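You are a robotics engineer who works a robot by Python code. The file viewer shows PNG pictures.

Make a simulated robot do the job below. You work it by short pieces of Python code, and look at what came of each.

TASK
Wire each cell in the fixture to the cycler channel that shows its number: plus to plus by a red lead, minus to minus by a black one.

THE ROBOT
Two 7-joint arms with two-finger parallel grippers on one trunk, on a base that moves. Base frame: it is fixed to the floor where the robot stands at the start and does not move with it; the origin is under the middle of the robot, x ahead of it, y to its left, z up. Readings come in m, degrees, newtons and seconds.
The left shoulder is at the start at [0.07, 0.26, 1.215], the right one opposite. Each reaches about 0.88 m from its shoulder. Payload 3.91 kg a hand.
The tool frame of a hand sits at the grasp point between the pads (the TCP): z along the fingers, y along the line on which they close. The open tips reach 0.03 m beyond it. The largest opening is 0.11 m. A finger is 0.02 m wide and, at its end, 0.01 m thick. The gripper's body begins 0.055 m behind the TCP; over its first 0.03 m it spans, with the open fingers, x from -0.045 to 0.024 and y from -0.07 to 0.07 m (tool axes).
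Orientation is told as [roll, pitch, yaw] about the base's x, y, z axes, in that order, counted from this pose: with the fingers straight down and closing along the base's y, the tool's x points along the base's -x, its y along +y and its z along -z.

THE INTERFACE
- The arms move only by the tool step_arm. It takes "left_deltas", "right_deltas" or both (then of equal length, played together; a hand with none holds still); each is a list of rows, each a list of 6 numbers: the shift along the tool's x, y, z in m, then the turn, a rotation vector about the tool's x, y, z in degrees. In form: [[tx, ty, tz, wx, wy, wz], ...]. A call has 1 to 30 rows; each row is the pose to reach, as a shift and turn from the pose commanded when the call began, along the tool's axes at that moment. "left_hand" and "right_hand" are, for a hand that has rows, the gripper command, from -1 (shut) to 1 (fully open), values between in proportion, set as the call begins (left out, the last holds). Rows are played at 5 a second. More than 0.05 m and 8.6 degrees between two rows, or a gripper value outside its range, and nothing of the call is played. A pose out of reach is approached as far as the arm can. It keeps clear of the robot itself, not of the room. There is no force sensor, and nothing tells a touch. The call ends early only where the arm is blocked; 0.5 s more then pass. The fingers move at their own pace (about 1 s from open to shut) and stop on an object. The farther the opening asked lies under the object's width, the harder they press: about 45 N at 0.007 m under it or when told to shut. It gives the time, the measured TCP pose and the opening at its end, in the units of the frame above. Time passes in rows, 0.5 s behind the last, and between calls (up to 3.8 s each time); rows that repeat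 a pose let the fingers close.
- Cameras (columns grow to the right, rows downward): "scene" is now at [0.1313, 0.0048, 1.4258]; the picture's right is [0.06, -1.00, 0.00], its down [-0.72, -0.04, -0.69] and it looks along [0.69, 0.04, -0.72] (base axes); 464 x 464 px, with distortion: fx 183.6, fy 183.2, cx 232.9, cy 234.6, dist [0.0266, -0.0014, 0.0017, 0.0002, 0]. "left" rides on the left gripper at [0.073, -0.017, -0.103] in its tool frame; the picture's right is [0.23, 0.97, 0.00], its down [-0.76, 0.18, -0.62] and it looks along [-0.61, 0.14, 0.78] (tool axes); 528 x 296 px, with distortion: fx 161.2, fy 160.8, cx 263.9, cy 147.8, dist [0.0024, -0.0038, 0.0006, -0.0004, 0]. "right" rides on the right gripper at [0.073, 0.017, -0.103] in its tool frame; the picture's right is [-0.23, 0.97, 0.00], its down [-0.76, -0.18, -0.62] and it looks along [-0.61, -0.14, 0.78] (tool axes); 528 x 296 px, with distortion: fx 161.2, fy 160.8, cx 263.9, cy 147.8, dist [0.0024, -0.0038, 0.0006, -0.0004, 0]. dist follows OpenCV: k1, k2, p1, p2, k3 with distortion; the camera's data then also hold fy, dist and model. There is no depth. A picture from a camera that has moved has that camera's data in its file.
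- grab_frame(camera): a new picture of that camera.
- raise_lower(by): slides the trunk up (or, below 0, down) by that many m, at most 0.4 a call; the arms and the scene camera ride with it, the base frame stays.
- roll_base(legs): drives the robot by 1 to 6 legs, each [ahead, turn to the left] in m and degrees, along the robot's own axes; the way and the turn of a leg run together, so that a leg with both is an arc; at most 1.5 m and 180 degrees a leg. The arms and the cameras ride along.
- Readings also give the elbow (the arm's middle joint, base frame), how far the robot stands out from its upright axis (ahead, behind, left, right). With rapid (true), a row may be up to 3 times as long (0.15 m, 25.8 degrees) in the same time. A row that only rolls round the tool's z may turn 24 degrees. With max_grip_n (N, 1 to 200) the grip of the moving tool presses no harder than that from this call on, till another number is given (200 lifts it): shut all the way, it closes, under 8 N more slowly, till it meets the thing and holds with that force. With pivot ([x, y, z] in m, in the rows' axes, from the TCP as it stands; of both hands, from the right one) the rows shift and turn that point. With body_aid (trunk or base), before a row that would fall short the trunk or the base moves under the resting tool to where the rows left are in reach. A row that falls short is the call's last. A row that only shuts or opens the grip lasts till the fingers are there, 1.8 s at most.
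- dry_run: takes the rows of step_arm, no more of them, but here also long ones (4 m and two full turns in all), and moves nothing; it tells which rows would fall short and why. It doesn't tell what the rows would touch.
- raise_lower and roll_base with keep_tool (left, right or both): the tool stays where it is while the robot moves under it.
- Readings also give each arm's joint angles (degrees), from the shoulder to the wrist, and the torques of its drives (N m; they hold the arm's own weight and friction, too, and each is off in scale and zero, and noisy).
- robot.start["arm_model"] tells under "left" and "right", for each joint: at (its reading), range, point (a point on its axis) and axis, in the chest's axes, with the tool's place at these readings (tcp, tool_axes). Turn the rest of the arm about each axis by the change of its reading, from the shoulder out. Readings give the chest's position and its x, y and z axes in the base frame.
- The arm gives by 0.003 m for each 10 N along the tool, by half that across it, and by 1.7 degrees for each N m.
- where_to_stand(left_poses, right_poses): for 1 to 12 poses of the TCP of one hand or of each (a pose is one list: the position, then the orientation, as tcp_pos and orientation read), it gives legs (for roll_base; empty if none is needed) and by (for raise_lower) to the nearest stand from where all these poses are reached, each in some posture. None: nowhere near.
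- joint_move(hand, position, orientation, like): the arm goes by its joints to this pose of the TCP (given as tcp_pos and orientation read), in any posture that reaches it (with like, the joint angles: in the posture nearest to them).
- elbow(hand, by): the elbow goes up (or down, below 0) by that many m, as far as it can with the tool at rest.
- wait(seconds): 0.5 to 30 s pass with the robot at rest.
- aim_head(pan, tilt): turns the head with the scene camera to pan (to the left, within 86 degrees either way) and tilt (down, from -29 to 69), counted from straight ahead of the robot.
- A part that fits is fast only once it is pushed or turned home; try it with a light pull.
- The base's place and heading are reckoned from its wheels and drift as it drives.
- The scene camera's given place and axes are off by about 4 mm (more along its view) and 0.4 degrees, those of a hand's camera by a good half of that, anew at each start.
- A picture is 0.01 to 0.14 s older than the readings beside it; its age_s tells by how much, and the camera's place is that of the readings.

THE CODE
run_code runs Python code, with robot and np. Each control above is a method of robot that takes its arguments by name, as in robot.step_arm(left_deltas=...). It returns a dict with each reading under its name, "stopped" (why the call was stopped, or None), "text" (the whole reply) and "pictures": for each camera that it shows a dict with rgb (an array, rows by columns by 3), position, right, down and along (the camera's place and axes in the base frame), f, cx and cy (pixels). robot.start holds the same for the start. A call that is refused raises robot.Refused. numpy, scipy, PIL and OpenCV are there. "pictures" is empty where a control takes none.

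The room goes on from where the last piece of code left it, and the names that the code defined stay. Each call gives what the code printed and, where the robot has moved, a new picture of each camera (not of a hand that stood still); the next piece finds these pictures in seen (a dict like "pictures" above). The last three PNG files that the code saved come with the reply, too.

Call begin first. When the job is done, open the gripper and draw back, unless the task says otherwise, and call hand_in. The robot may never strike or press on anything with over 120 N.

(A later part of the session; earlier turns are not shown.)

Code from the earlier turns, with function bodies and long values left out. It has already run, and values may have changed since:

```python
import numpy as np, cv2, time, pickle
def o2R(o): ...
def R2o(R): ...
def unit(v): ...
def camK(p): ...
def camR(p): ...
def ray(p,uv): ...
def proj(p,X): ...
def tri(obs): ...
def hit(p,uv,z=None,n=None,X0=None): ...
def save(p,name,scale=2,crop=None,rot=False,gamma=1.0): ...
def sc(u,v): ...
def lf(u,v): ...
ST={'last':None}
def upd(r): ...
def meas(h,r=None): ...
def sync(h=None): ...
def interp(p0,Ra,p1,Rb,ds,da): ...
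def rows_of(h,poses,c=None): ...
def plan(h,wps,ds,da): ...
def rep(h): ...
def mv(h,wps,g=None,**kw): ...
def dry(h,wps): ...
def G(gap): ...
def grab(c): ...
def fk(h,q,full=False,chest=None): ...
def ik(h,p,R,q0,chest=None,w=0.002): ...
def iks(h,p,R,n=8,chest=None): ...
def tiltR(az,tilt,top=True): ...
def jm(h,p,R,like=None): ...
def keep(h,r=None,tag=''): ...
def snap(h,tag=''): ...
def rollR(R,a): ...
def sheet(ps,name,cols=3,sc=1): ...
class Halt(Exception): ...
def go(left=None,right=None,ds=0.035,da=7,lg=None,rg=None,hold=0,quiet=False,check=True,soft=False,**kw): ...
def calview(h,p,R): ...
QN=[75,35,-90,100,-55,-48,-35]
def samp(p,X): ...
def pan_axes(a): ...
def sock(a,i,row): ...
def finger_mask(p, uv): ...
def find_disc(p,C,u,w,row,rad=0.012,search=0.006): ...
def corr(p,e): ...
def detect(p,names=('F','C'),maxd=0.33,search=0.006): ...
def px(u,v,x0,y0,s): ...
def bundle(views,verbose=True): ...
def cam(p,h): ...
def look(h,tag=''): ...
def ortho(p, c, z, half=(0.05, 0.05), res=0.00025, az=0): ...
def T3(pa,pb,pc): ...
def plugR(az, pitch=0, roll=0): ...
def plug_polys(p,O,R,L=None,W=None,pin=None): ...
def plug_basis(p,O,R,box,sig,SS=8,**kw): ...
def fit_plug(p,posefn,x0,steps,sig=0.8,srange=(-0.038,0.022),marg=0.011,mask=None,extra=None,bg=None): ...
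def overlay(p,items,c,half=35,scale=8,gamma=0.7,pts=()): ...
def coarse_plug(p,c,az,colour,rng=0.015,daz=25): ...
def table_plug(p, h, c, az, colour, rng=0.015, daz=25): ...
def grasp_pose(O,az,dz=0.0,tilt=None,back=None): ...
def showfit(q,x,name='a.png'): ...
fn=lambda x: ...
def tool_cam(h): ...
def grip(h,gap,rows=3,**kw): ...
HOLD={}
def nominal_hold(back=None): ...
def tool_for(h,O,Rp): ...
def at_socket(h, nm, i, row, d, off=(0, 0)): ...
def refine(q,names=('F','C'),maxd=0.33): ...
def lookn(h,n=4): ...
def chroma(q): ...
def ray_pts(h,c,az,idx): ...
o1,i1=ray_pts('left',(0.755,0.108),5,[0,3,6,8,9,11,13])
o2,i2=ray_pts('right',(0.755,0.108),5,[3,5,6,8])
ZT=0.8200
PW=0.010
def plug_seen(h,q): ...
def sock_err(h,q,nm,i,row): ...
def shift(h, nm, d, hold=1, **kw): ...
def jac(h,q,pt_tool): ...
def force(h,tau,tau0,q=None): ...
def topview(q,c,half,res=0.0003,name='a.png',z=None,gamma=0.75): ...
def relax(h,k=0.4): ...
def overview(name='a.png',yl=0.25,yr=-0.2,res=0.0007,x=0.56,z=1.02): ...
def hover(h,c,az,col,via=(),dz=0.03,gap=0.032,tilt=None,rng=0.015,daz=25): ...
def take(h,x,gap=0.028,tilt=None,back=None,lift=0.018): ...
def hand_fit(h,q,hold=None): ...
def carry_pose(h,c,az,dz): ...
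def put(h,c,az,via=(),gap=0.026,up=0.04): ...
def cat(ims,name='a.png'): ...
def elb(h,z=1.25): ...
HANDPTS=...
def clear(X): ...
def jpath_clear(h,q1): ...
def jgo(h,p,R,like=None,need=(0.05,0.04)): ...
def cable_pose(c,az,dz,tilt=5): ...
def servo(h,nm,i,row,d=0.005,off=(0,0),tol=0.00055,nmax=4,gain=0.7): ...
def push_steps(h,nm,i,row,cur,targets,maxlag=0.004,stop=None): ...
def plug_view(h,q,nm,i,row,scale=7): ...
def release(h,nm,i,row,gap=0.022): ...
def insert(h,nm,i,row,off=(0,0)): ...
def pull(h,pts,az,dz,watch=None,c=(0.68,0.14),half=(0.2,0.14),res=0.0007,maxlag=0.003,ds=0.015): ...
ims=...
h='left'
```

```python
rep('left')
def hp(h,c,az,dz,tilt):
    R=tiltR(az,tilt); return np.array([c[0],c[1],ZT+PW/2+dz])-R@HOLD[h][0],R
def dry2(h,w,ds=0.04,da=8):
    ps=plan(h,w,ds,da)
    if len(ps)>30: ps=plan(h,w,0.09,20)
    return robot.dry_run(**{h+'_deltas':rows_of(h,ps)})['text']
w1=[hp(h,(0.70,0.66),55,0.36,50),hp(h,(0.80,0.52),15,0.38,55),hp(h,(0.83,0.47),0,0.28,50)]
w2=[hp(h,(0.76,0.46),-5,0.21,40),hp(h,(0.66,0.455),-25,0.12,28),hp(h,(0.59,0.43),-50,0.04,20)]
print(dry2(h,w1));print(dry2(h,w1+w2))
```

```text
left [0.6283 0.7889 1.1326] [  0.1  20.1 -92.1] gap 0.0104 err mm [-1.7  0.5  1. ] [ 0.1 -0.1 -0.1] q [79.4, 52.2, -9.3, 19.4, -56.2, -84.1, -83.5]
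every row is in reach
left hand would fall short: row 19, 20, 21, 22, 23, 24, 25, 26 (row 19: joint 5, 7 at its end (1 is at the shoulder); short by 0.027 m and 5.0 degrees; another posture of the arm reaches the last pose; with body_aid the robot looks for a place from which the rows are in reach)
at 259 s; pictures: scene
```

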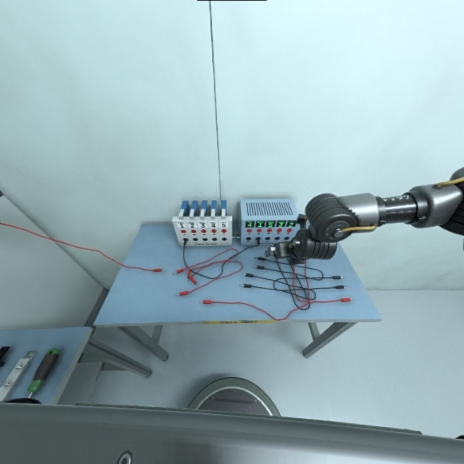

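```python
mv(h,[hp(h,(0.64,0.74),80,0.31,35)])
elb('left',ST['last']['left_elbow'][2]+0.2)
print(dry2(h,w1));print(dry2(h,w1+w2))
```

```text
left [0.6356 0.7114 1.1552] [   0.    35.  -100.2] gap 0.0104 err mm [-0.4 -1.2  0.1] [-0.  -0.  -0.2] q [45.0, 40.8, 13.5, 78.5, -21.1, -109.5, -117.8]
elbow [0.3737, 0.5436, 1.1807] None
left [0.6363 0.711  1.1559] [   0.    35.  -100.1] gap 0.0104 err mm [ 0.3 -1.6  0.8] [ 0.   0.  -0.1] q [51.7, 50.8, -25.4, 71.6, 59.1, -113.2, -170.6]
every row is in reach
left hand would fall short: row 17, 18, 19, 20, 21, 22, 23, 24 (row 17: joint 5, 7 at its end (1 is at the shoulder); short by 0.026 m and 5.0 degrees; another posture of the arm reaches the last pose; with body_aid the robot looks for a place from which the rows are in reach)
at 263 s; pictures: scene, left
```

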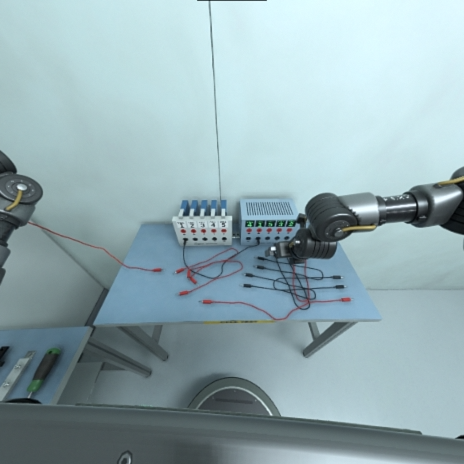

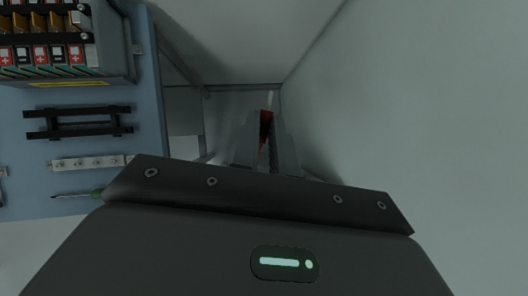

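```python
for tgt in [hp(h,(0.72,0.52),15,0.36,50),hp(h,(0.68,0.56),25,0.33,45),hp(h,(0.78,0.50),10,0.33,55)]:
    q,e,m=ik(h,*tgt,[100,50,-100,90,-55,-20,-30]); q0=np.array(ST['last']['left_joint angles']); print(q.round(0),e,m,jpath_clear(h,q))
    print(np.array([fk(h,q0+(q-q0)*t)[0] for t in np.linspace(0,1,7)]).round(2).tolist())
```

```text
[105.  71. -95. 108. -63. -31. -46.] 1.8170757402366567e-05 20.502076853314364 [0.3064 0.1927]
[[0.64, 0.71, 1.16], [0.69, 0.71, 1.26], [0.74, 0.67, 1.35], [0.78, 0.61, 1.38], [0.79, 0.54, 1.36], [0.76, 0.51, 1.28], [0.69, 0.51, 1.2]]
[ 111.   73. -104.  110.  -70.  -31.  -34.] 2.6842015750492014e-05 14.27604824410058 [0.3064 0.2165]
[[0.64, 0.71, 1.16], [0.69, 0.71, 1.27], [0.74, 0.67, 1.35], [0.78, 0.6, 1.38], [0.79, 0.55, 1.34], [0.74, 0.53, 1.26], [0.65, 0.55, 1.17]]
[ 82.  67. -76. 100. -50. -35. -64.] 6.056715418253293e-06 34.07987790573499 [0.3064 0.1444]
[[0.64, 0.71, 1.16], [0.68, 0.72, 1.23], [0.73, 0.7, 1.29], [0.78, 0.64, 1.32], [0.8, 0.58, 1.3], [0.8, 0.52, 1.24], [0.75, 0.49, 1.16]]
at 263 s; pictures: none, as the robot has not moved
```

```python
def jinfo(h,tgt,like):
    q,e,m=ik(h,*tgt,like); q0=np.array(ST['last'][h+'_joint angles']); P=[fk(h,q0+(q-q0)*t) for t in np.linspace(0,1,9)]
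    print(q.round(0),'%.4f'%e,jpath_clear(h,q),'max x %.3f'%max((p+HANDPTS@R.T)[:,0].max() for p,R in P)); print(np.array([p for p,R in P]).round(2).tolist()); return q
for tgt in [hp(h,(0.66,0.55),0,0.22,45),hp(h,(0.68,0.52),-10,0.25,50),hp(h,(0.66,0.58),20,0.22,45)]:
    q=jinfo(h,tgt,[85,60,-90,100,-55,-30,-50])
```

```text
[ 45.  84. -53. 107. -39. -20. -79.] 0.0000 [0.2117 0.2082] max x 0.804
[[0.64, 0.71, 1.16], [0.64, 0.74, 1.2], [0.66, 0.75, 1.24], [0.69, 0.74, 1.26], [0.72, 0.71, 1.27], [0.74, 0.67, 1.24], [0.73, 0.62, 1.19], [0.7, 0.58, 1.12], [0.63, 0.55, 1.06]]
[ 46.  83. -52. 106. -35. -12. -88.] 0.0000 [0.2403 0.1905] max x 0.812
[[0.64, 0.71, 1.16], [0.64, 0.75, 1.2], [0.67, 0.76, 1.25], [0.7, 0.74, 1.28], [0.73, 0.71, 1.28], [0.75, 0.66, 1.26], [0.74, 0.61, 1.21], [0.71, 0.56, 1.15], [0.65, 0.52, 1.09]]
[ 59.  80. -66. 108. -48. -36. -58.] 0.0000 [0.2117 0.221 ] max x 0.812
[[0.64, 0.71, 1.16], [0.65, 0.73, 1.2], [0.67, 0.73, 1.24], [0.7, 0.72, 1.27], [0.73, 0.69, 1.27], [0.74, 0.65, 1.24], [0.73, 0.62, 1.19], [0.7, 0.59, 1.12], [0.63, 0.57, 1.06]]
at 263 s; pictures: none, as the robot has not moved
```

```python
w=[hp(h,(0.68,0.62),55,0.35,50),hp(h,(0.70,0.50),20,0.36,55)]
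print(dry2(h,w)); mv(h,w)
tgt=hp(h,(0.70,0.48),0,0.28,45)
q=jinfo(h,tgt,[85,60,-90,100,-55,-30,-50])
```

```text
every row is in reach
left [0.6696 0.4876 1.195 ] [  -0.1   55.1 -159.8] gap 0.0104 err mm [ 0.3 -0.4  0.6] [ 0.1 -0.1  0.3] q [55.1, -7.8, 60.3, 118.5, -59.6, -105.4, -172.3]
[ 82.  75. -80. 110. -54. -25. -64.] 0.0000 [0.2717 0.1346] max x 0.802
[[0.67, 0.49, 1.2], [0.7, 0.49, 1.34], [0.71, 0.45, 1.45], [0.72, 0.39, 1.5], [0.73, 0.33, 1.49], [0.75, 0.31, 1.43], [0.76, 0.34, 1.34], [0.74, 0.4, 1.23], [0.67, 0.48, 1.12]]
at 267 s; pictures: scene, left
```

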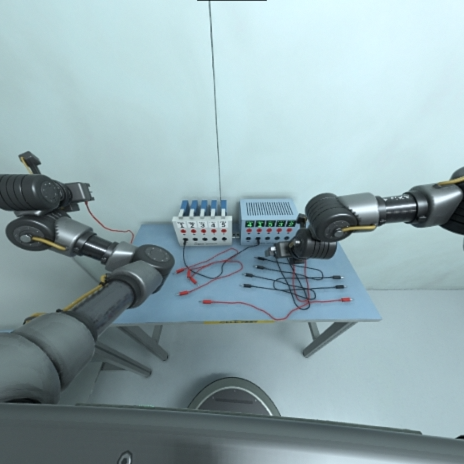

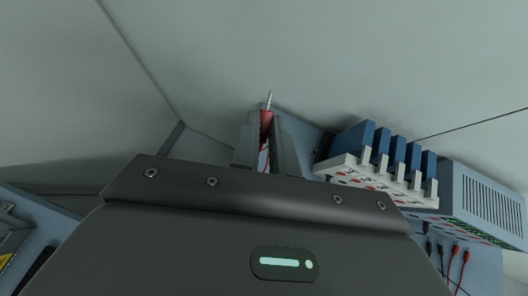

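```python
for w in ([hp(h,(0.82,0.48),0,0.28,50),hp(h,(0.80,0.47),0,0.15,40),hp(h,(0.80,0.47),0,0.01,20)],
          [hp(h,(0.82,0.48),0,0.28,50),hp(h,(0.70,0.47),0,0.15,40),hp(h,(0.62,0.45),0,0.01,20)],
          [hp(h,(0.66,0.46),10,0.25,50),hp(h,(0.72,0.46),10,0.15,40),hp(h,(0.84,0.45),10,0.01,20)]):
    print(dry2(h,w))
print(ST['last']['left_elbow'])
```

```text
every row is in reach
left hand would fall short: row 9, 10 (row 9: joint 5, 7 at its end (1 is at the shoulder); short by 0.024 m and 1.0 degrees; another posture of the arm reaches the last pose; with body_aid the robot looks for a place from which the rows are in reach)
left hand would fall short: row 1, 2, 3, 4 (row 1: joint 5, 7 at its end (1 is at the shoulder); short by 0.018 m and 2.0 degrees; another posture of the arm reaches the last pose; with body_aid the robot looks for a place from which the rows are in reach)
[0.4833, 0.2362, 1.1104]
at 267 s; pictures: scene
```

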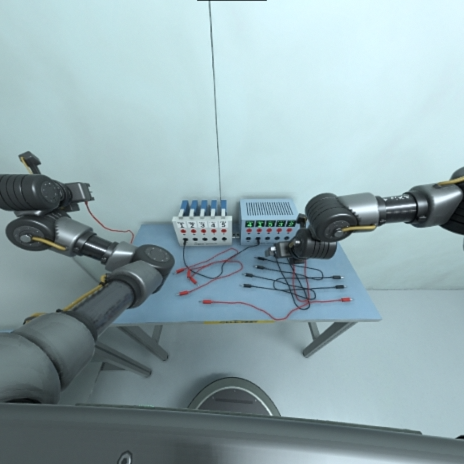

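```python
w=[hp(h,(0.82,0.45),0,0.28,50),hp(h,(0.83,0.44),0,0.15,40),hp(h,(0.83,0.44),0,0.01,20)]
print(dry2(h,w))
mv(h,w[:2],ds=0.025,hold=1); print(ST['last']['left_elbow'])
mv('right',[([0.62,0.0,1.05],tiltR(50,45))],hold=1,quiet=True)
b=look('right'); topview(b,(0.67,0.32),(0.25,0.25),0.0007,'a.png');
```

```text
every row is in reach
left [0.8017 0.4376 0.9925] [   0.1   40.2 -179.8] gap 0.0104 err mm [ 1.1 -1.6 -0.1] [-0.1 -0.2  0.1] q [38.9, 17.7, 17.7, 71.8, -52.1, -68.1, -148.1]
[0.4095, 0.3835, 1.053]
at 272 s; pictures: scene, right, left, a.png
```

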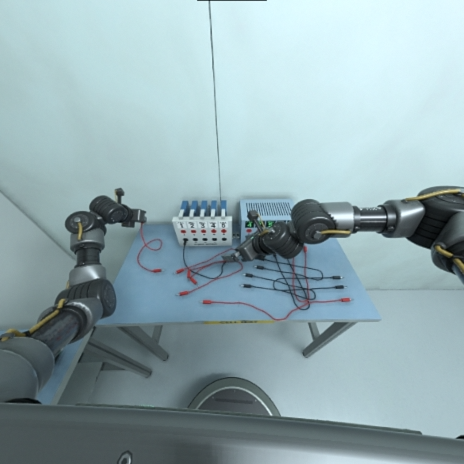

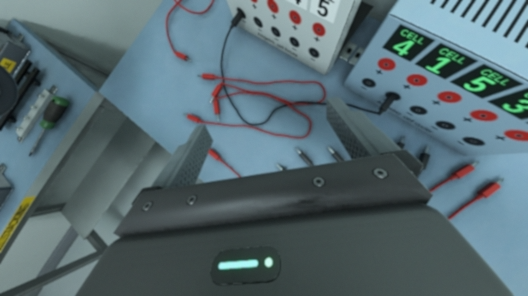

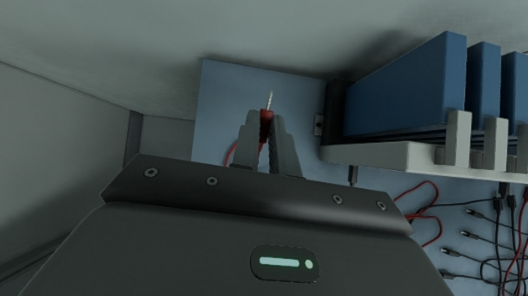

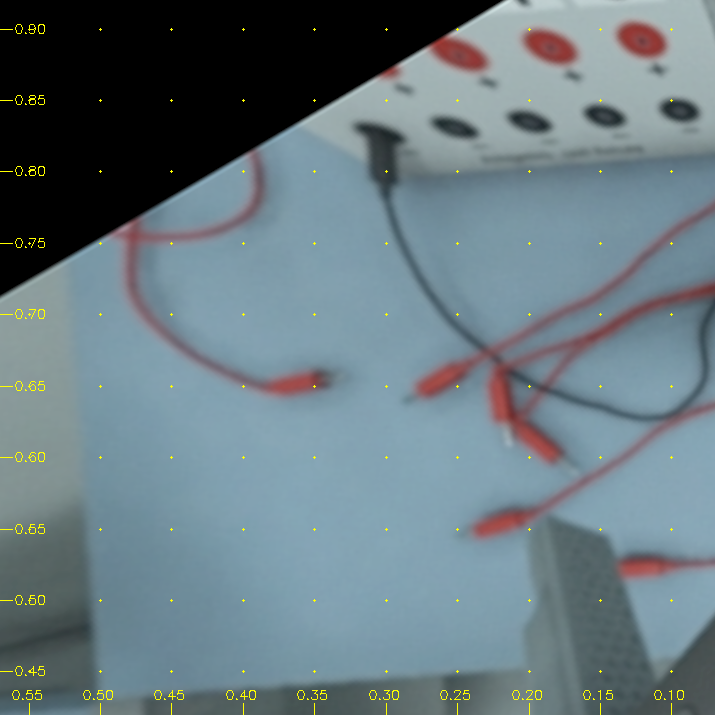

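```python
mv('right',[([0.62,-0.15,1.03],tiltR(10,33))],quiet=True)
w=[hp(h,(0.845,0.46),0,0.05,28),hp(h,(0.845,0.46),0,0.012,22)]
print(dry2(h,w)); mv(h,w,ds=0.02,hold=1)
a=look('left'); save(a,'a.png',2); save(grab('scene'),'b.png',6,(90,195,230,325))
```

```text
every row is in reach
left [0.8243 0.4579 0.8635] [ -0.2  21.7 179.9] gap 0.0104 err mm [ 1.8 -1.3  0.7] [ 0.2  0.3 -0. ] q [58.8, 20.6, -4.2, 14.5, -29.0, -48.4, -166.9]
at 275 s; pictures: scene, right, left, a.png, b.png
```

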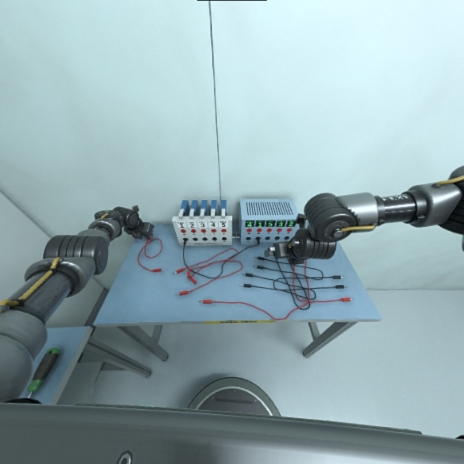

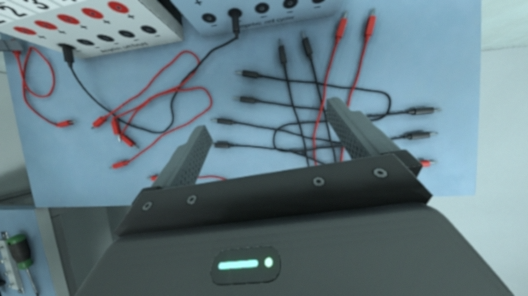

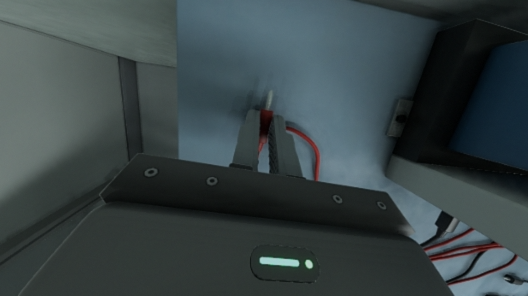

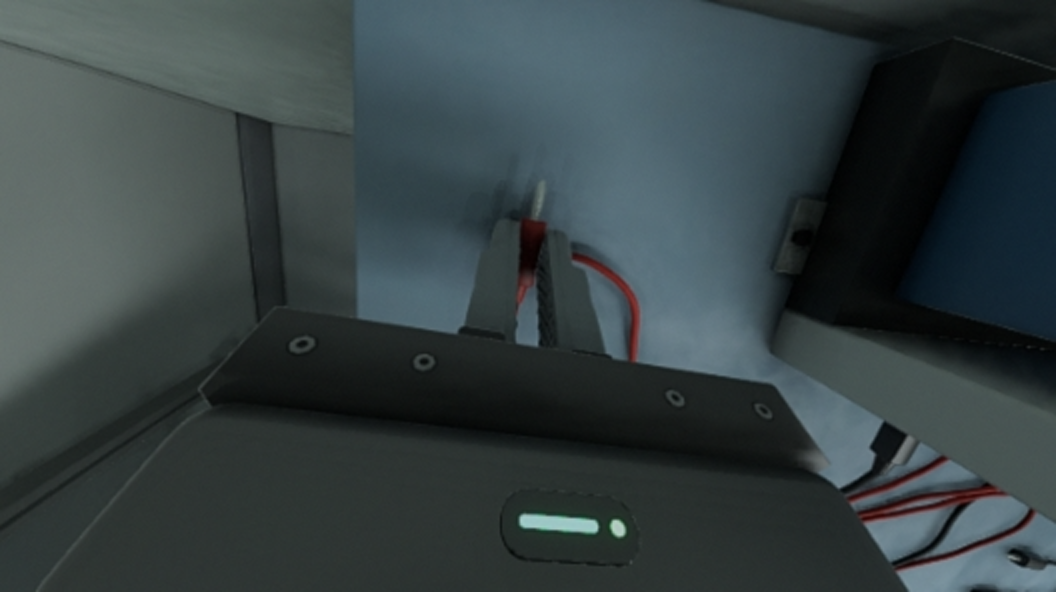

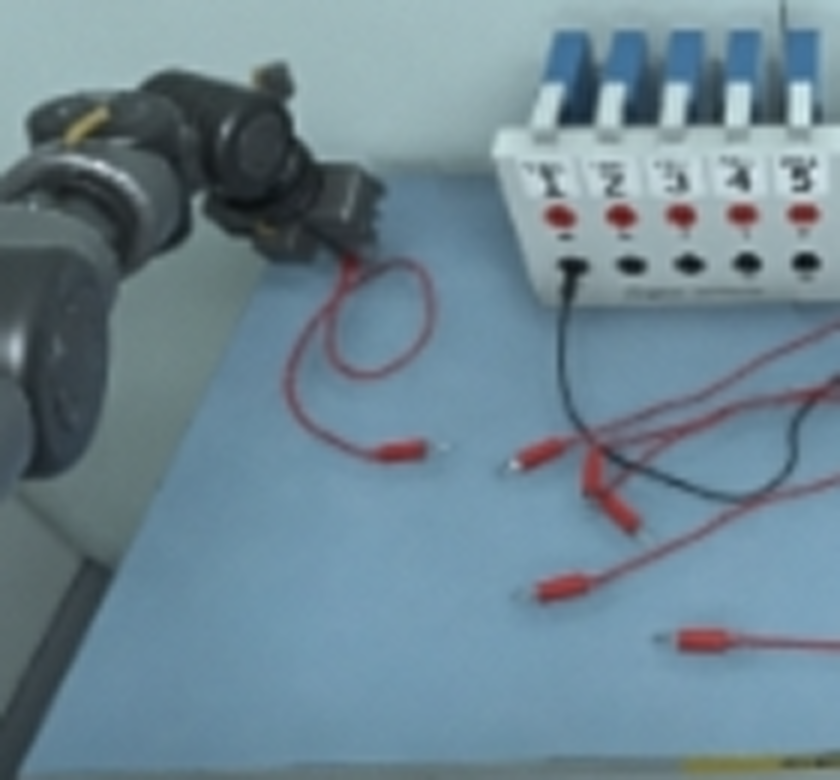

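```python
mv(h,[hp(h,(0.87,0.44),0,0.016,33),hp(h,(0.872,0.44),0,0.010,33)],ds=0.012,hold=1)
grip(h,0.024,3)
mv(h,[([0.83,0.44,0.92],tiltR(0,40)),([0.76,0.44,1.02],tiltR(0,50))])
tgt=(np.array([0.62,0.36,1.04]),tiltR(0,38))
q=jinfo(h,tgt,QN)
save(grab('scene'),'b.png',6,(90,195,230,325))
```

```text
left [0.8451 0.438  0.8566] [   0.3   32.7 -180. ] gap 0.0104 err mm [ 0.1 -1.2  0.5] [-0.3  0.3 -0.2] q [52.7, 20.6, -10.1, 23.8, -29.1, -37.5, -158.2]
left [0.7597 0.4403 1.0203] [  -0.1   49.8 -180.1] gap 0.0238 err mm [-0.3  0.3  0.3] [ 0.1  0.2 -0. ] q [30.4, 33.9, 1.2, 89.3, -58.0, -51.2, -117.5]
[ 87.  62. -98. 124. -59. -39. -38.] 0.0000 [0.1737 0.0074] max x 0.817
[[0.76, 0.44, 1.02], [0.78, 0.39, 1.07], [0.78, 0.35, 1.1], [0.77, 0.32, 1.11], [0.75, 0.3, 1.11], [0.73, 0.3, 1.1], [0.7, 0.31, 1.08], [0.66, 0.33, 1.06], [0.62, 0.36, 1.04]]
at 279 s; pictures: scene, left, b.png
```

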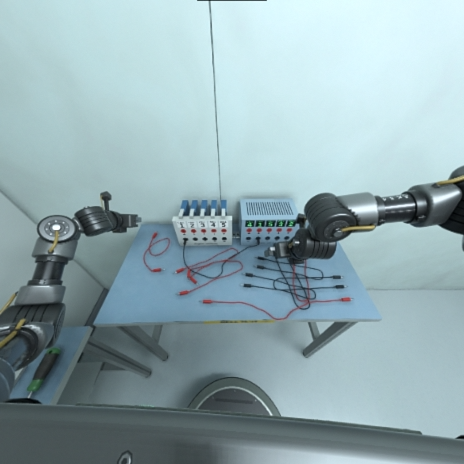

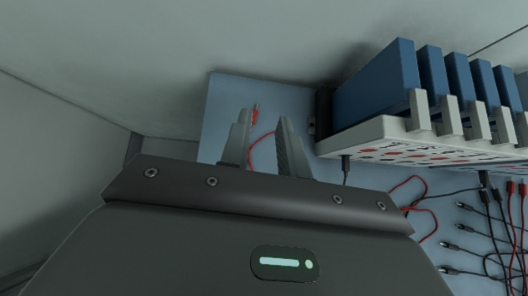

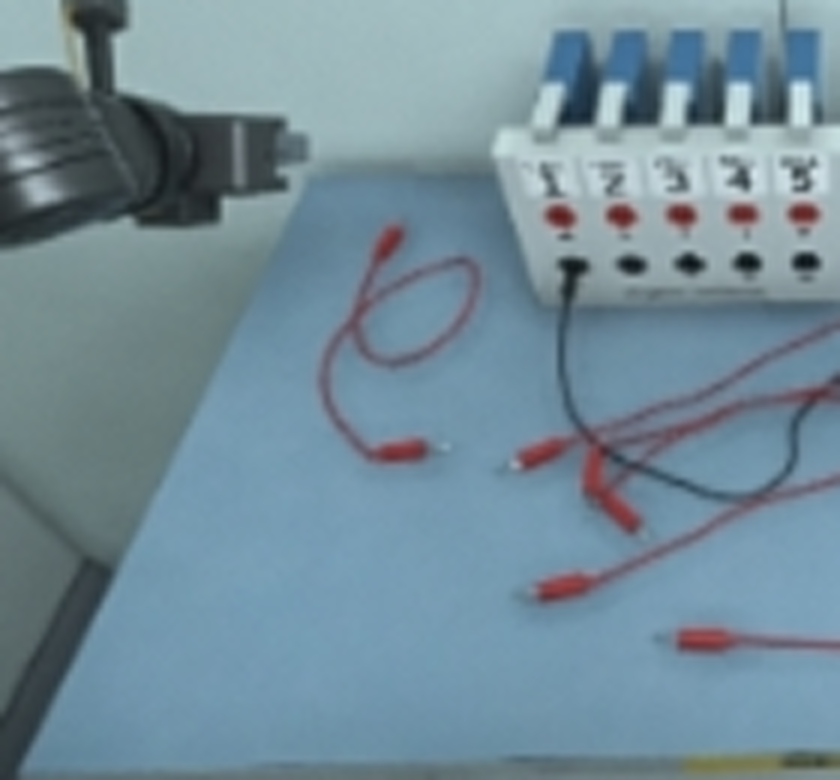

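```python
elb('left',1.28)
mv('left',[([0.64,0.30,1.0],tiltR(0,38)),([0.63,0.16,0.93],tiltR(0,30))],g=1,hold=2); relax('left')
a=lookn('left',2); topview(a,(0.67,0.13),(0.2,0.15),0.00035,'a.png');
```

```text
elbow [0.3732, 0.5752, 1.2714] None
left [0.7612 0.4401 1.0216] [   0.1   49.8 -180. ] gap 0.0238 err mm [1.2 0.1 1.6] [-0.1  0.2 -0.1] q [81.4, 60.3, -101.5, 93.2, -24.3, -28.0, -71.9]
left [0.6288 0.1602 0.9322] [   0.3   30.1 -179.8] gap 0.1095 err mm [-1.2  0.2  2.2] [-0.3 -0.1  0. ] q [80.0, 24.4, -105.5, 108.0, -68.8, -44.5, -9.7]
at 285 s; pictures: scene, left, a.png
```

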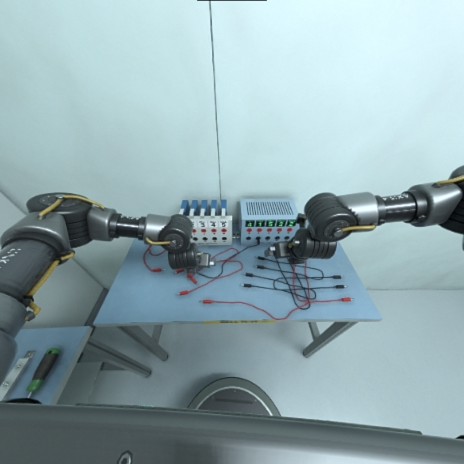

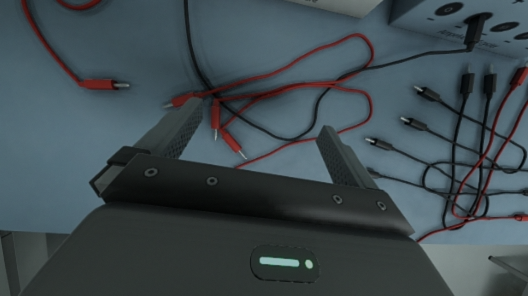

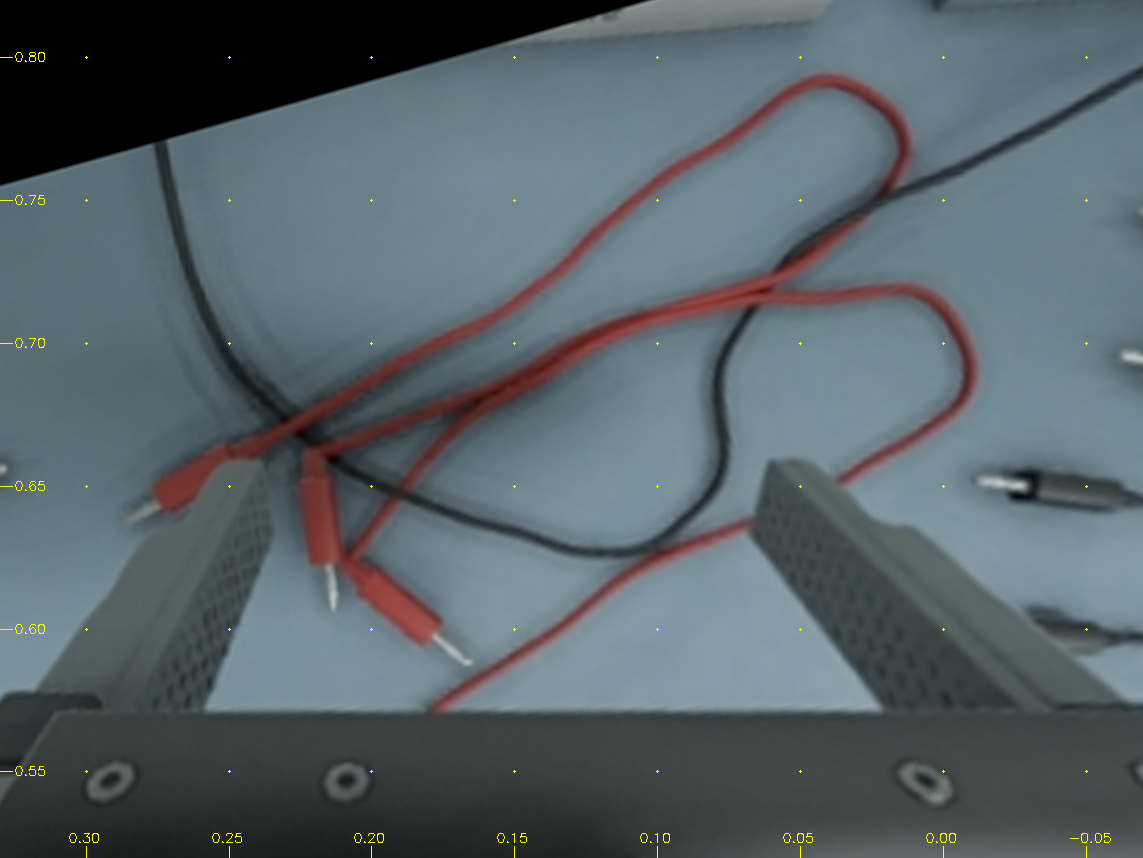

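```python
mv('left',[([0.62,0.33,1.02],tiltR(0,35))],quiet=True)
mv('right',[([0.66,-0.25,0.93],tiltR(0,30)),([0.66,-0.25,0.875],tiltR(0,28))],g=1,hold=2,quiet=True); a=lookn('right',4)
mv('right',[([0.565,-0.23,0.875],tiltR(0,28))],hold=2,quiet=True); b=lookn('right',4)
topview(a,(0.695,-0.26),(0.13,0.065),0.0002,'a.png',z=ZT+0.003,gamma=0.5);topview(b,(0.60,-0.23),(0.12,0.07),0.0002,'b.png',z=ZT+0.003,gamma=0.5);
```

```text
at 290 s; pictures: scene, right, left, a.png, b.png
```

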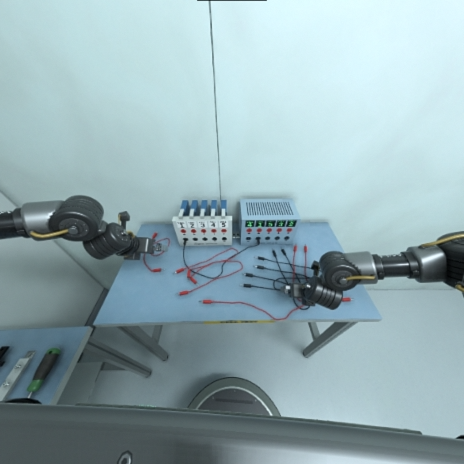

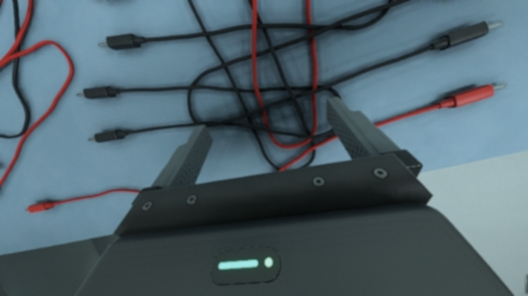

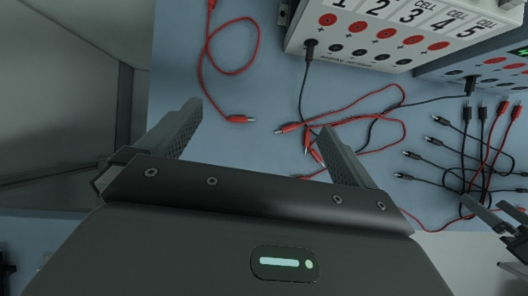

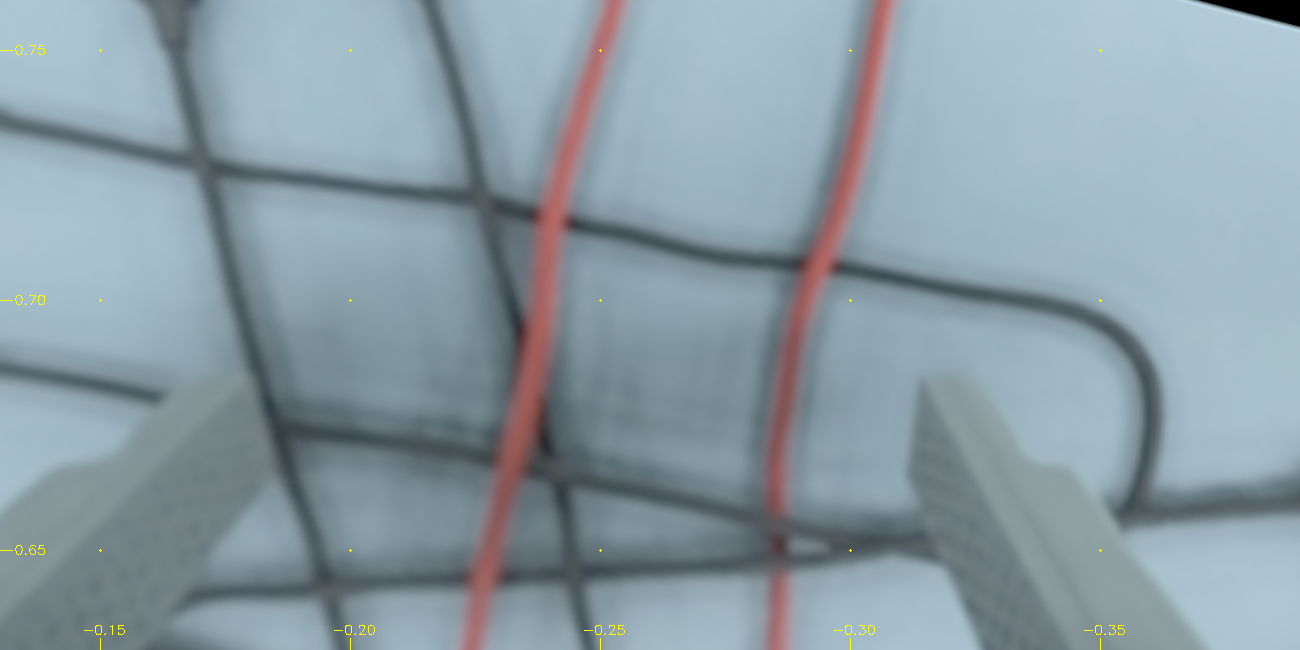

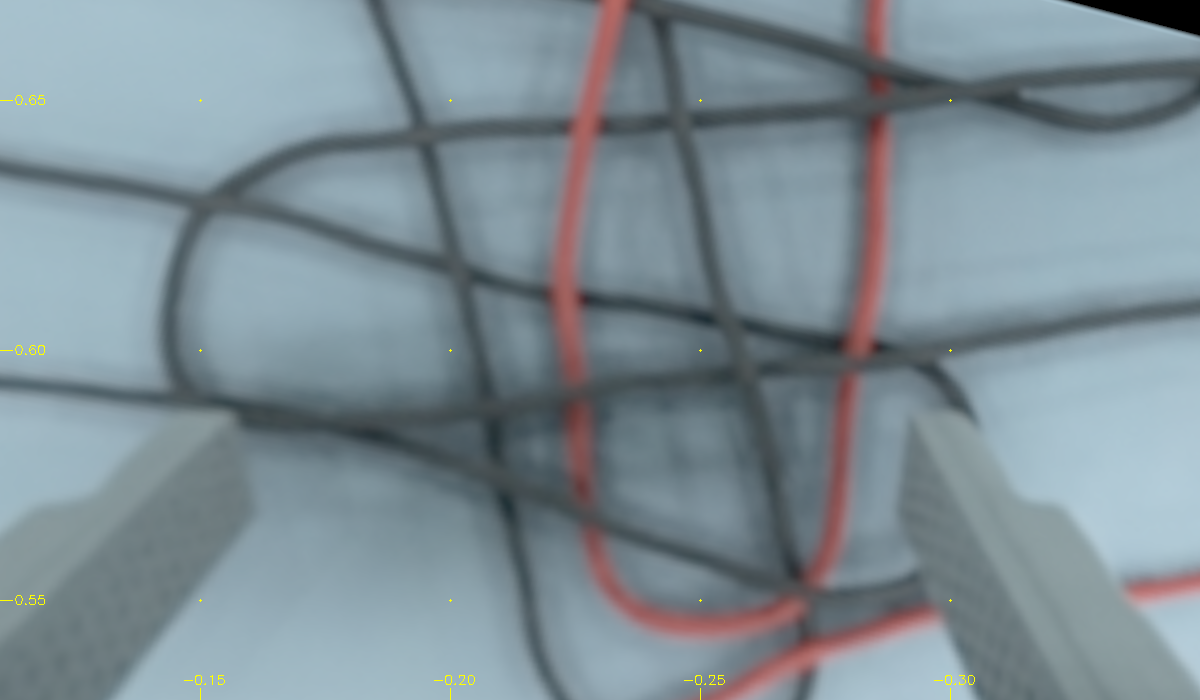

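```python
go(left=[([0.60,0.46,1.12],tiltR(0,38))],right=[([0.60,-0.15,1.03],tiltR(30,35))],quiet=True)
r=upd(robot.raise_lower(by=-0.06)); sync(); print(r['chest position'],r['left_tcp_pos'],r['left_elbow'],r['right_elbow'])
h='right'
x,m,im=hover(h,(0.598,-0.014),88,'k',via=[([0.60,-0.08,0.94],tiltR(70,42))]); rep(h); cat([im])
```

```text
[0.0899, -0.0005, 1.2656] [0.6017, 0.4593, 1.0601] [0.2709, 0.6221, 1.268] [0.4833, -0.4609, 1.2536]
plug at [ 0.5996 -0.0203 91.1273] res 6.3 match 0.74
right [ 0.5974 -0.0466  0.879 ] [  0.1  45.  -91.9] gap 0.0326 err mm [0.3 0.6 0.4] [-0. -0.  0.] q [73.8, 30.2, -105.1, 95.6, -27.5, 4.4, -118.2]
at 297 s; pictures: scene, right, left, a.png
```

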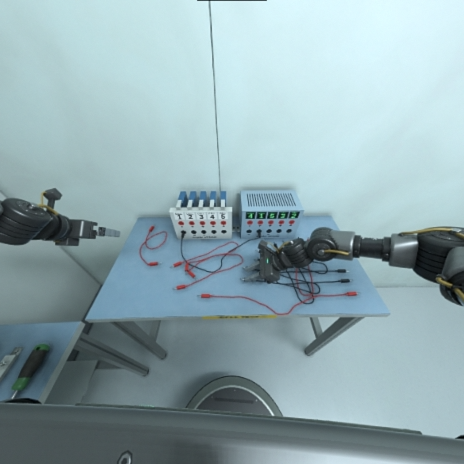

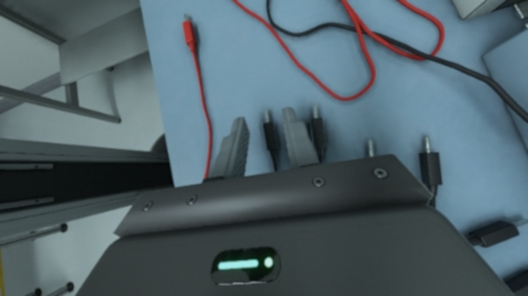

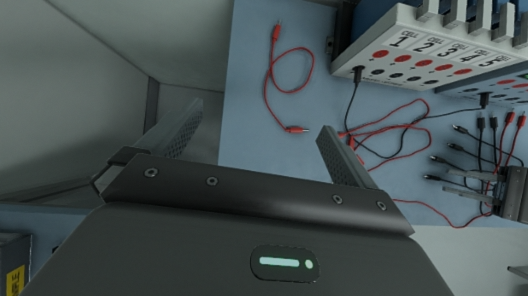

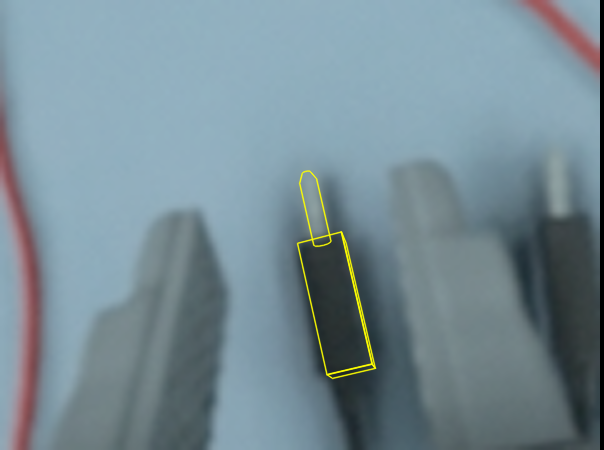

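```python
im2,q=take(h,x)
assert 0.0095<ST['last']['right_finger_gap']<0.0115
def scv(c=(0.66,-0.1),half=(0.42,0.2),res=0.001): return topview(grab('scene'),c,half,res,None,gamma=0.9)
ims=[]
for c1 in [(0.60,0.04),(0.595,0.11),(0.59,0.18),(0.585,0.25)]:
    pull(h,[c1],88,0.03); ims.append(scv())
sheet(ims,'a.png',2); rep(h)
```

```text
gap 0.0107 0.0107 touch mm 0.9 2.2 in hand (along, left) mm [ 1.1 -0.2] res 4.0
(0.6, 0.04) lag 0.4 gap 0.0107
(0.595, 0.11) lag 0.5 gap 0.0107
(0.59, 0.18) lag -0.2 gap 0.0107
(0.585, 0.25) lag -0.6 gap 0.0107
right [0.5858 0.2163 0.878 ] [ -0.2  45.  -92.4] gap 0.0107 err mm [ 1.5  1.  -0.3] [ 0.   0.1 -0.3] q [71.4, -6.8, -102.5, 68.7, -30.0, -1.2, -108.0]
at 308 s; pictures: scene, right, a.png
```

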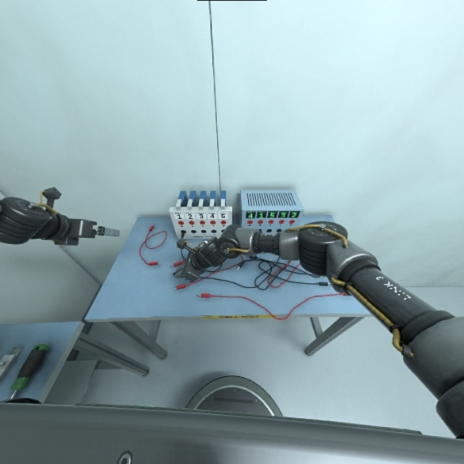

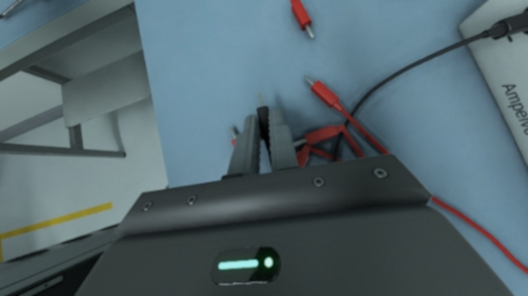

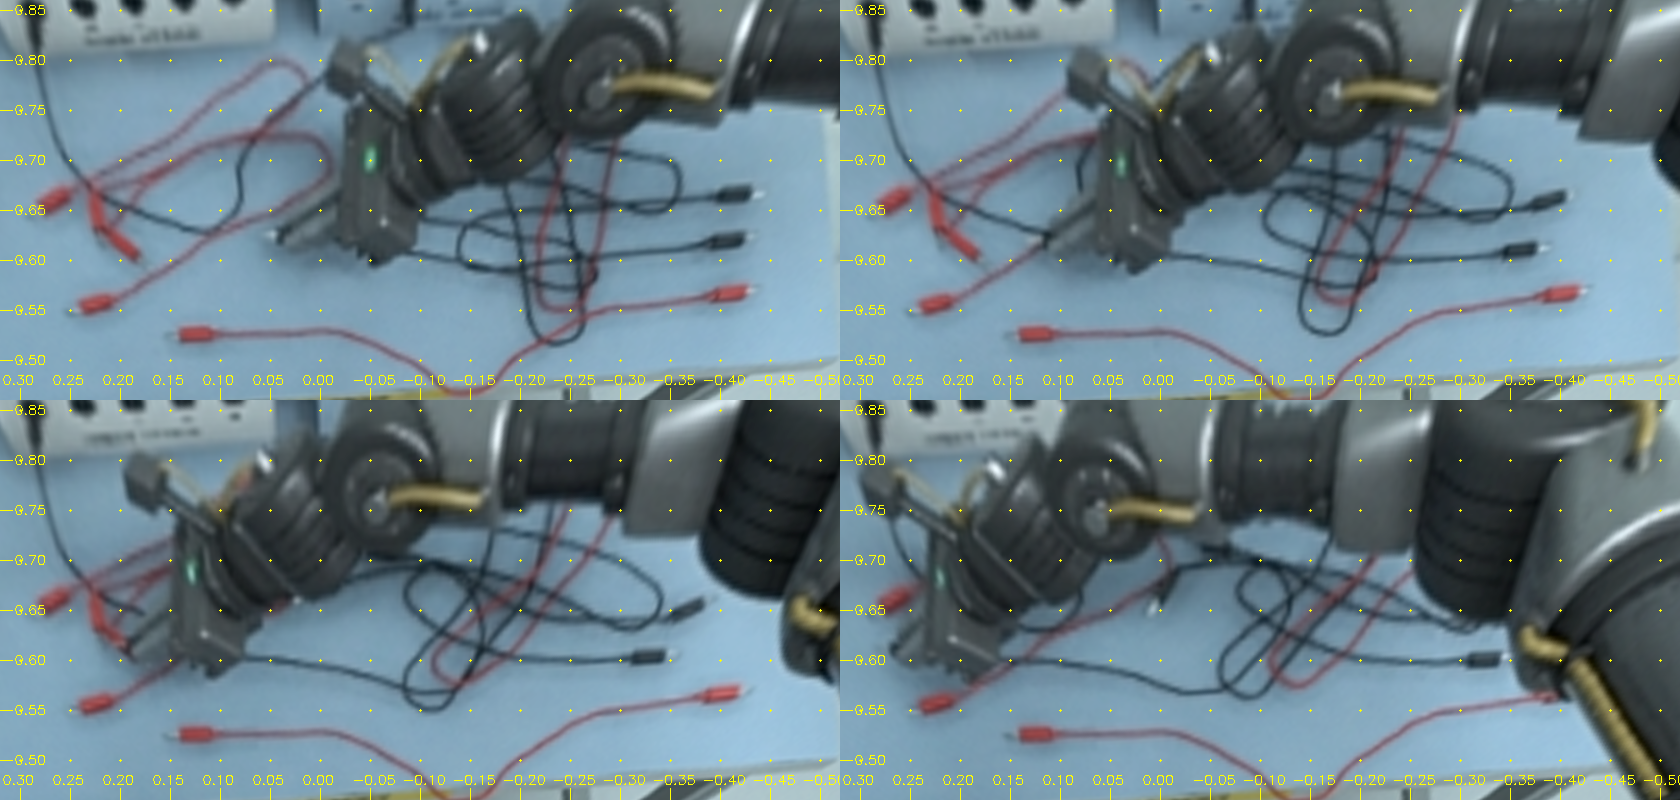

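```python
ims=[]
for c1,dz in [((0.58,0.32),0.04),((0.575,0.36),0.10),((0.57,0.38),0.18),((0.57,0.38),0.26)]:
    try: pull(h,[c1],88,dz)
    except Halt as e: print(e); break
    ims.append(scv((0.66,0.0)))
sheet(ims,'a.png',2); rep(h)
```

```text
(0.58, 0.32) lag -0.2 gap 0.0107
DRY: right hand would fall short: row 5 (row 5: joint 2 at its end (1 is at the shoulder); short by 0.004 m and 0.0 degrees; the last pose is in reach with the trunk moved by -0.05 m; with body_aid the robot looks for a place from which the rows are in reach)
right [0.5816 0.2859 0.8907] [ -0.1  45.  -92.3] gap 0.0107 err mm [2.3 0.6 2.4] [ 0.   0.1 -0.2] q [71.7, -18.4, -102.6, 54.8, -31.2, 2.4, -107.2]
at 310 s; pictures: scene, right, a.png
```

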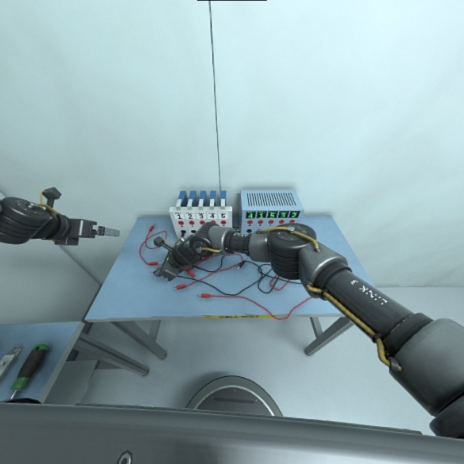

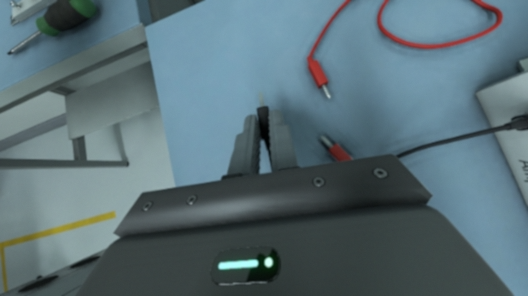

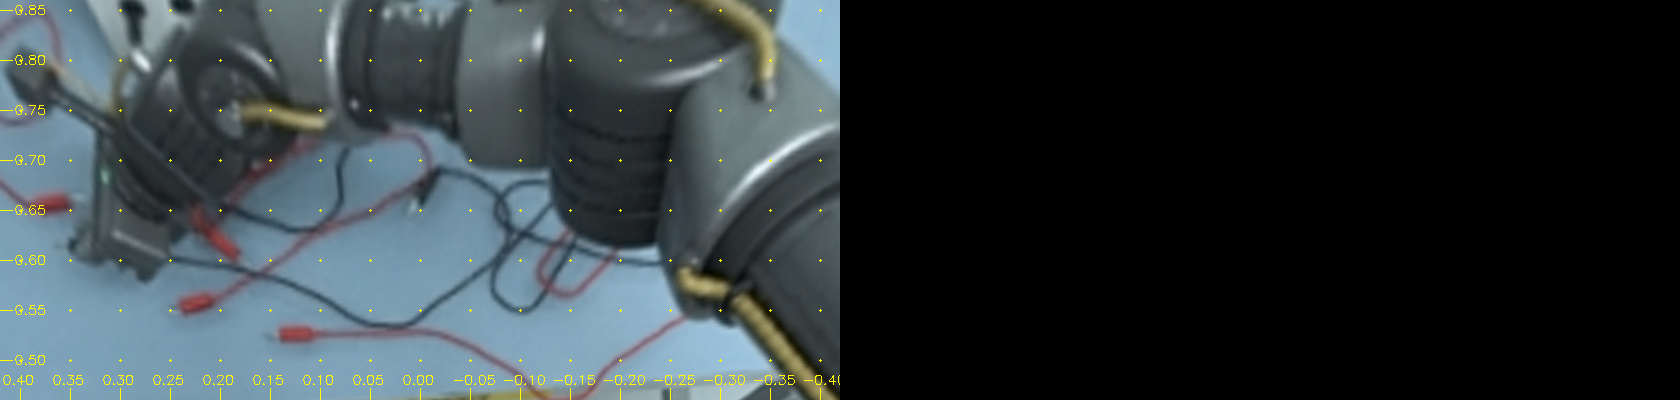

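```python
ims=[]
for c1,dz,tl in [((0.58,0.33),0.14,50),((0.59,0.34),0.22,55),((0.60,0.35),0.30,62),((0.60,0.35),0.36,68)]:
    try: mv(h,[hp(h,c1,80,dz,tl)],ds=0.02,hold=1)
    except Halt as e: print(e); break
    ims.append(scv((0.66,0.0)))
sheet(ims,'a.png',2)
```

```text
right [0.5756 0.2919 0.9885] [  -0.4   50.1 -100.3] gap 0.0107 err mm [ 1.5 -2.   3.3] [0.1 0.2 0. ] q [77.5, -13.6, -94.1, 72.3, -34.0, -11.6, -94.8]
right [0.5846 0.3016 1.0643] [   0.3   55.1 -100. ] gap 0.0107 err mm [ 0.7 -0.7  2.4] [ 0.1 -0.2 -0.2] q [82.6, -12.8, -88.9, 75.0, -34.9, -11.1, -92.0]
right [0.5943 0.3106 1.1387] [   0.3   61.8 -100. ] gap 0.0107 err mm [0.8 0.1 1.6] [-0.2 -0.1 -0.3] q [86.4, -11.7, -83.8, 76.2, -33.5, -9.7, -90.8]
right [0.5951 0.3075 1.1941] [  0.6  68.2 -99.7] gap 0.0107 err mm [ 1.7 -2.   1.2] [ 0.2 -0.3 -0.3] q [88.3, -9.8, -80.0, 79.5, -31.4, -10.4, -89.9]
at 316 s; pictures: scene, right, a.png
```

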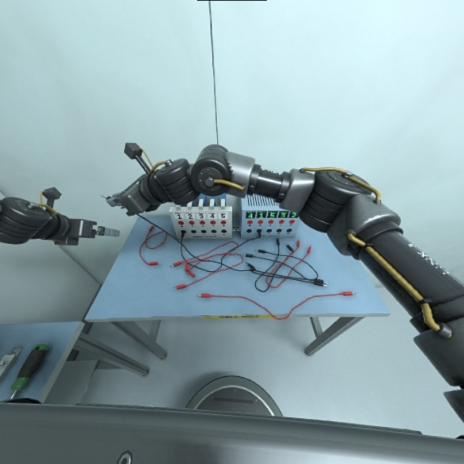

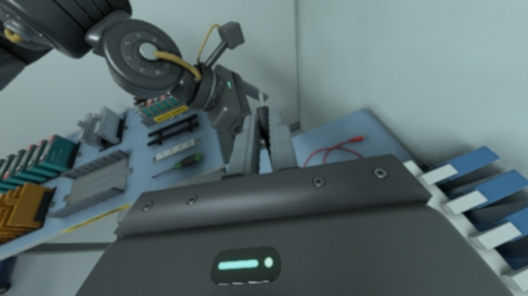

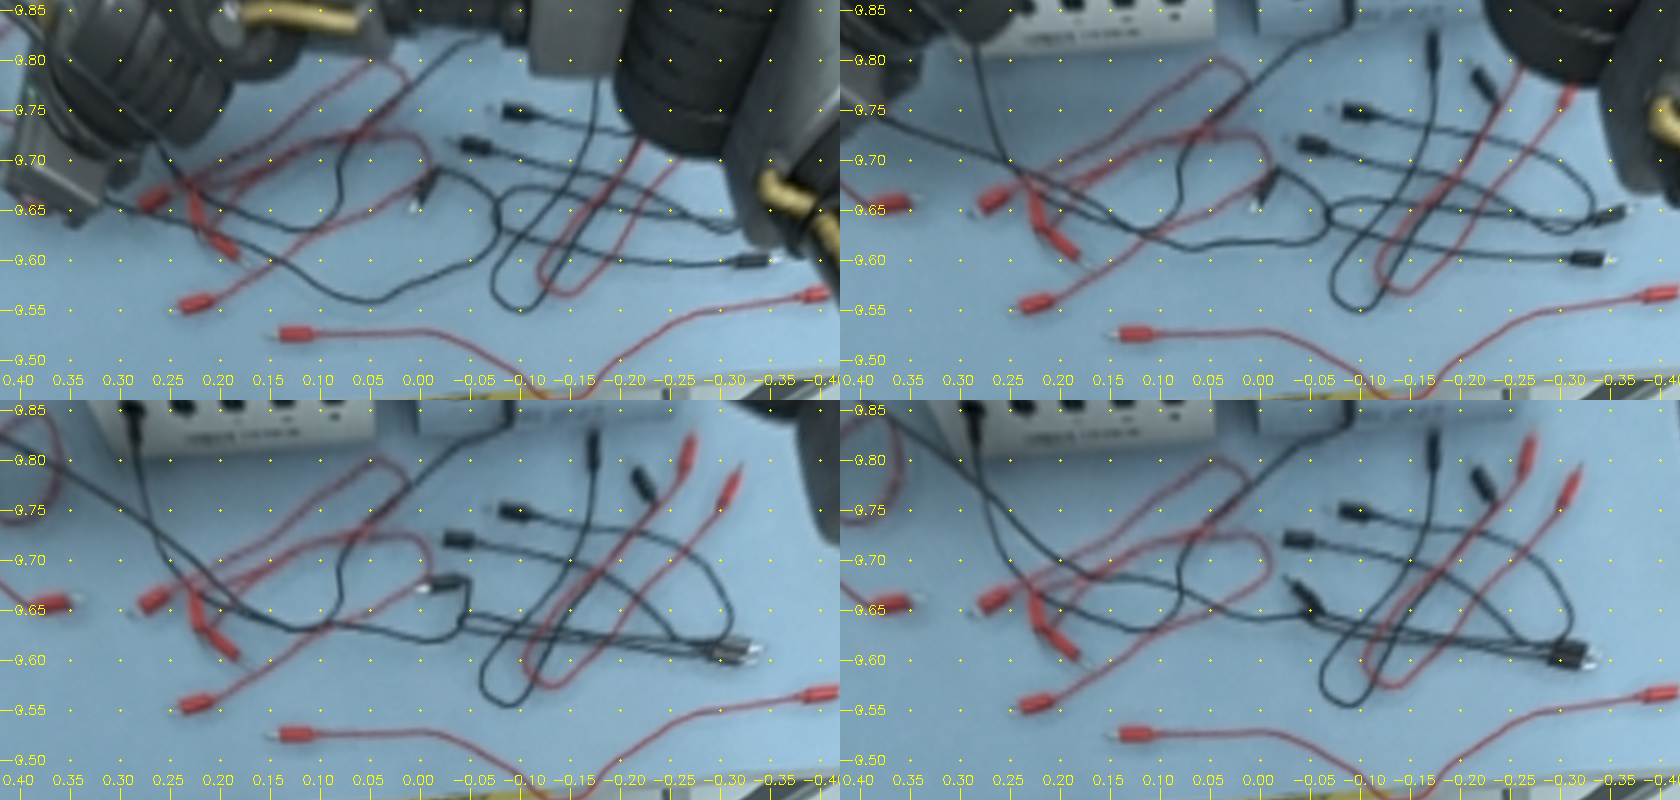

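```python
ims=[]
for c1,dz,tl in [((0.61,0.35),0.40,72),((0.61,0.35),0.44,75)]:
    try: mv(h,[hp(h,c1,80,dz,tl)],ds=0.012,hold=2)
    except Halt as e: print(e); break
    ims.append(scv((0.66,0.0)))
sheet(ims,'a.png',2)
```

```text
right [0.6037 0.3083 1.2302] [  -0.5   72.1 -100.8] gap 0.0107 err mm [ 0.4 -0.8  0.2] [ 0.1  0.1 -0.3] q [89.4, -9.2, -77.6, 78.5, -29.8, -8.7, -90.2]
right [0.603  0.3073 1.2696] [  0.3  75.  -99.9] gap 0.0107 err mm [-0.3 -1.6  1.8] [-0.  -0.1 -0.2] q [91.5, -8.9, -75.2, 78.9, -29.5, -8.4, -89.2]
at 320 s; pictures: scene, right, a.png
```

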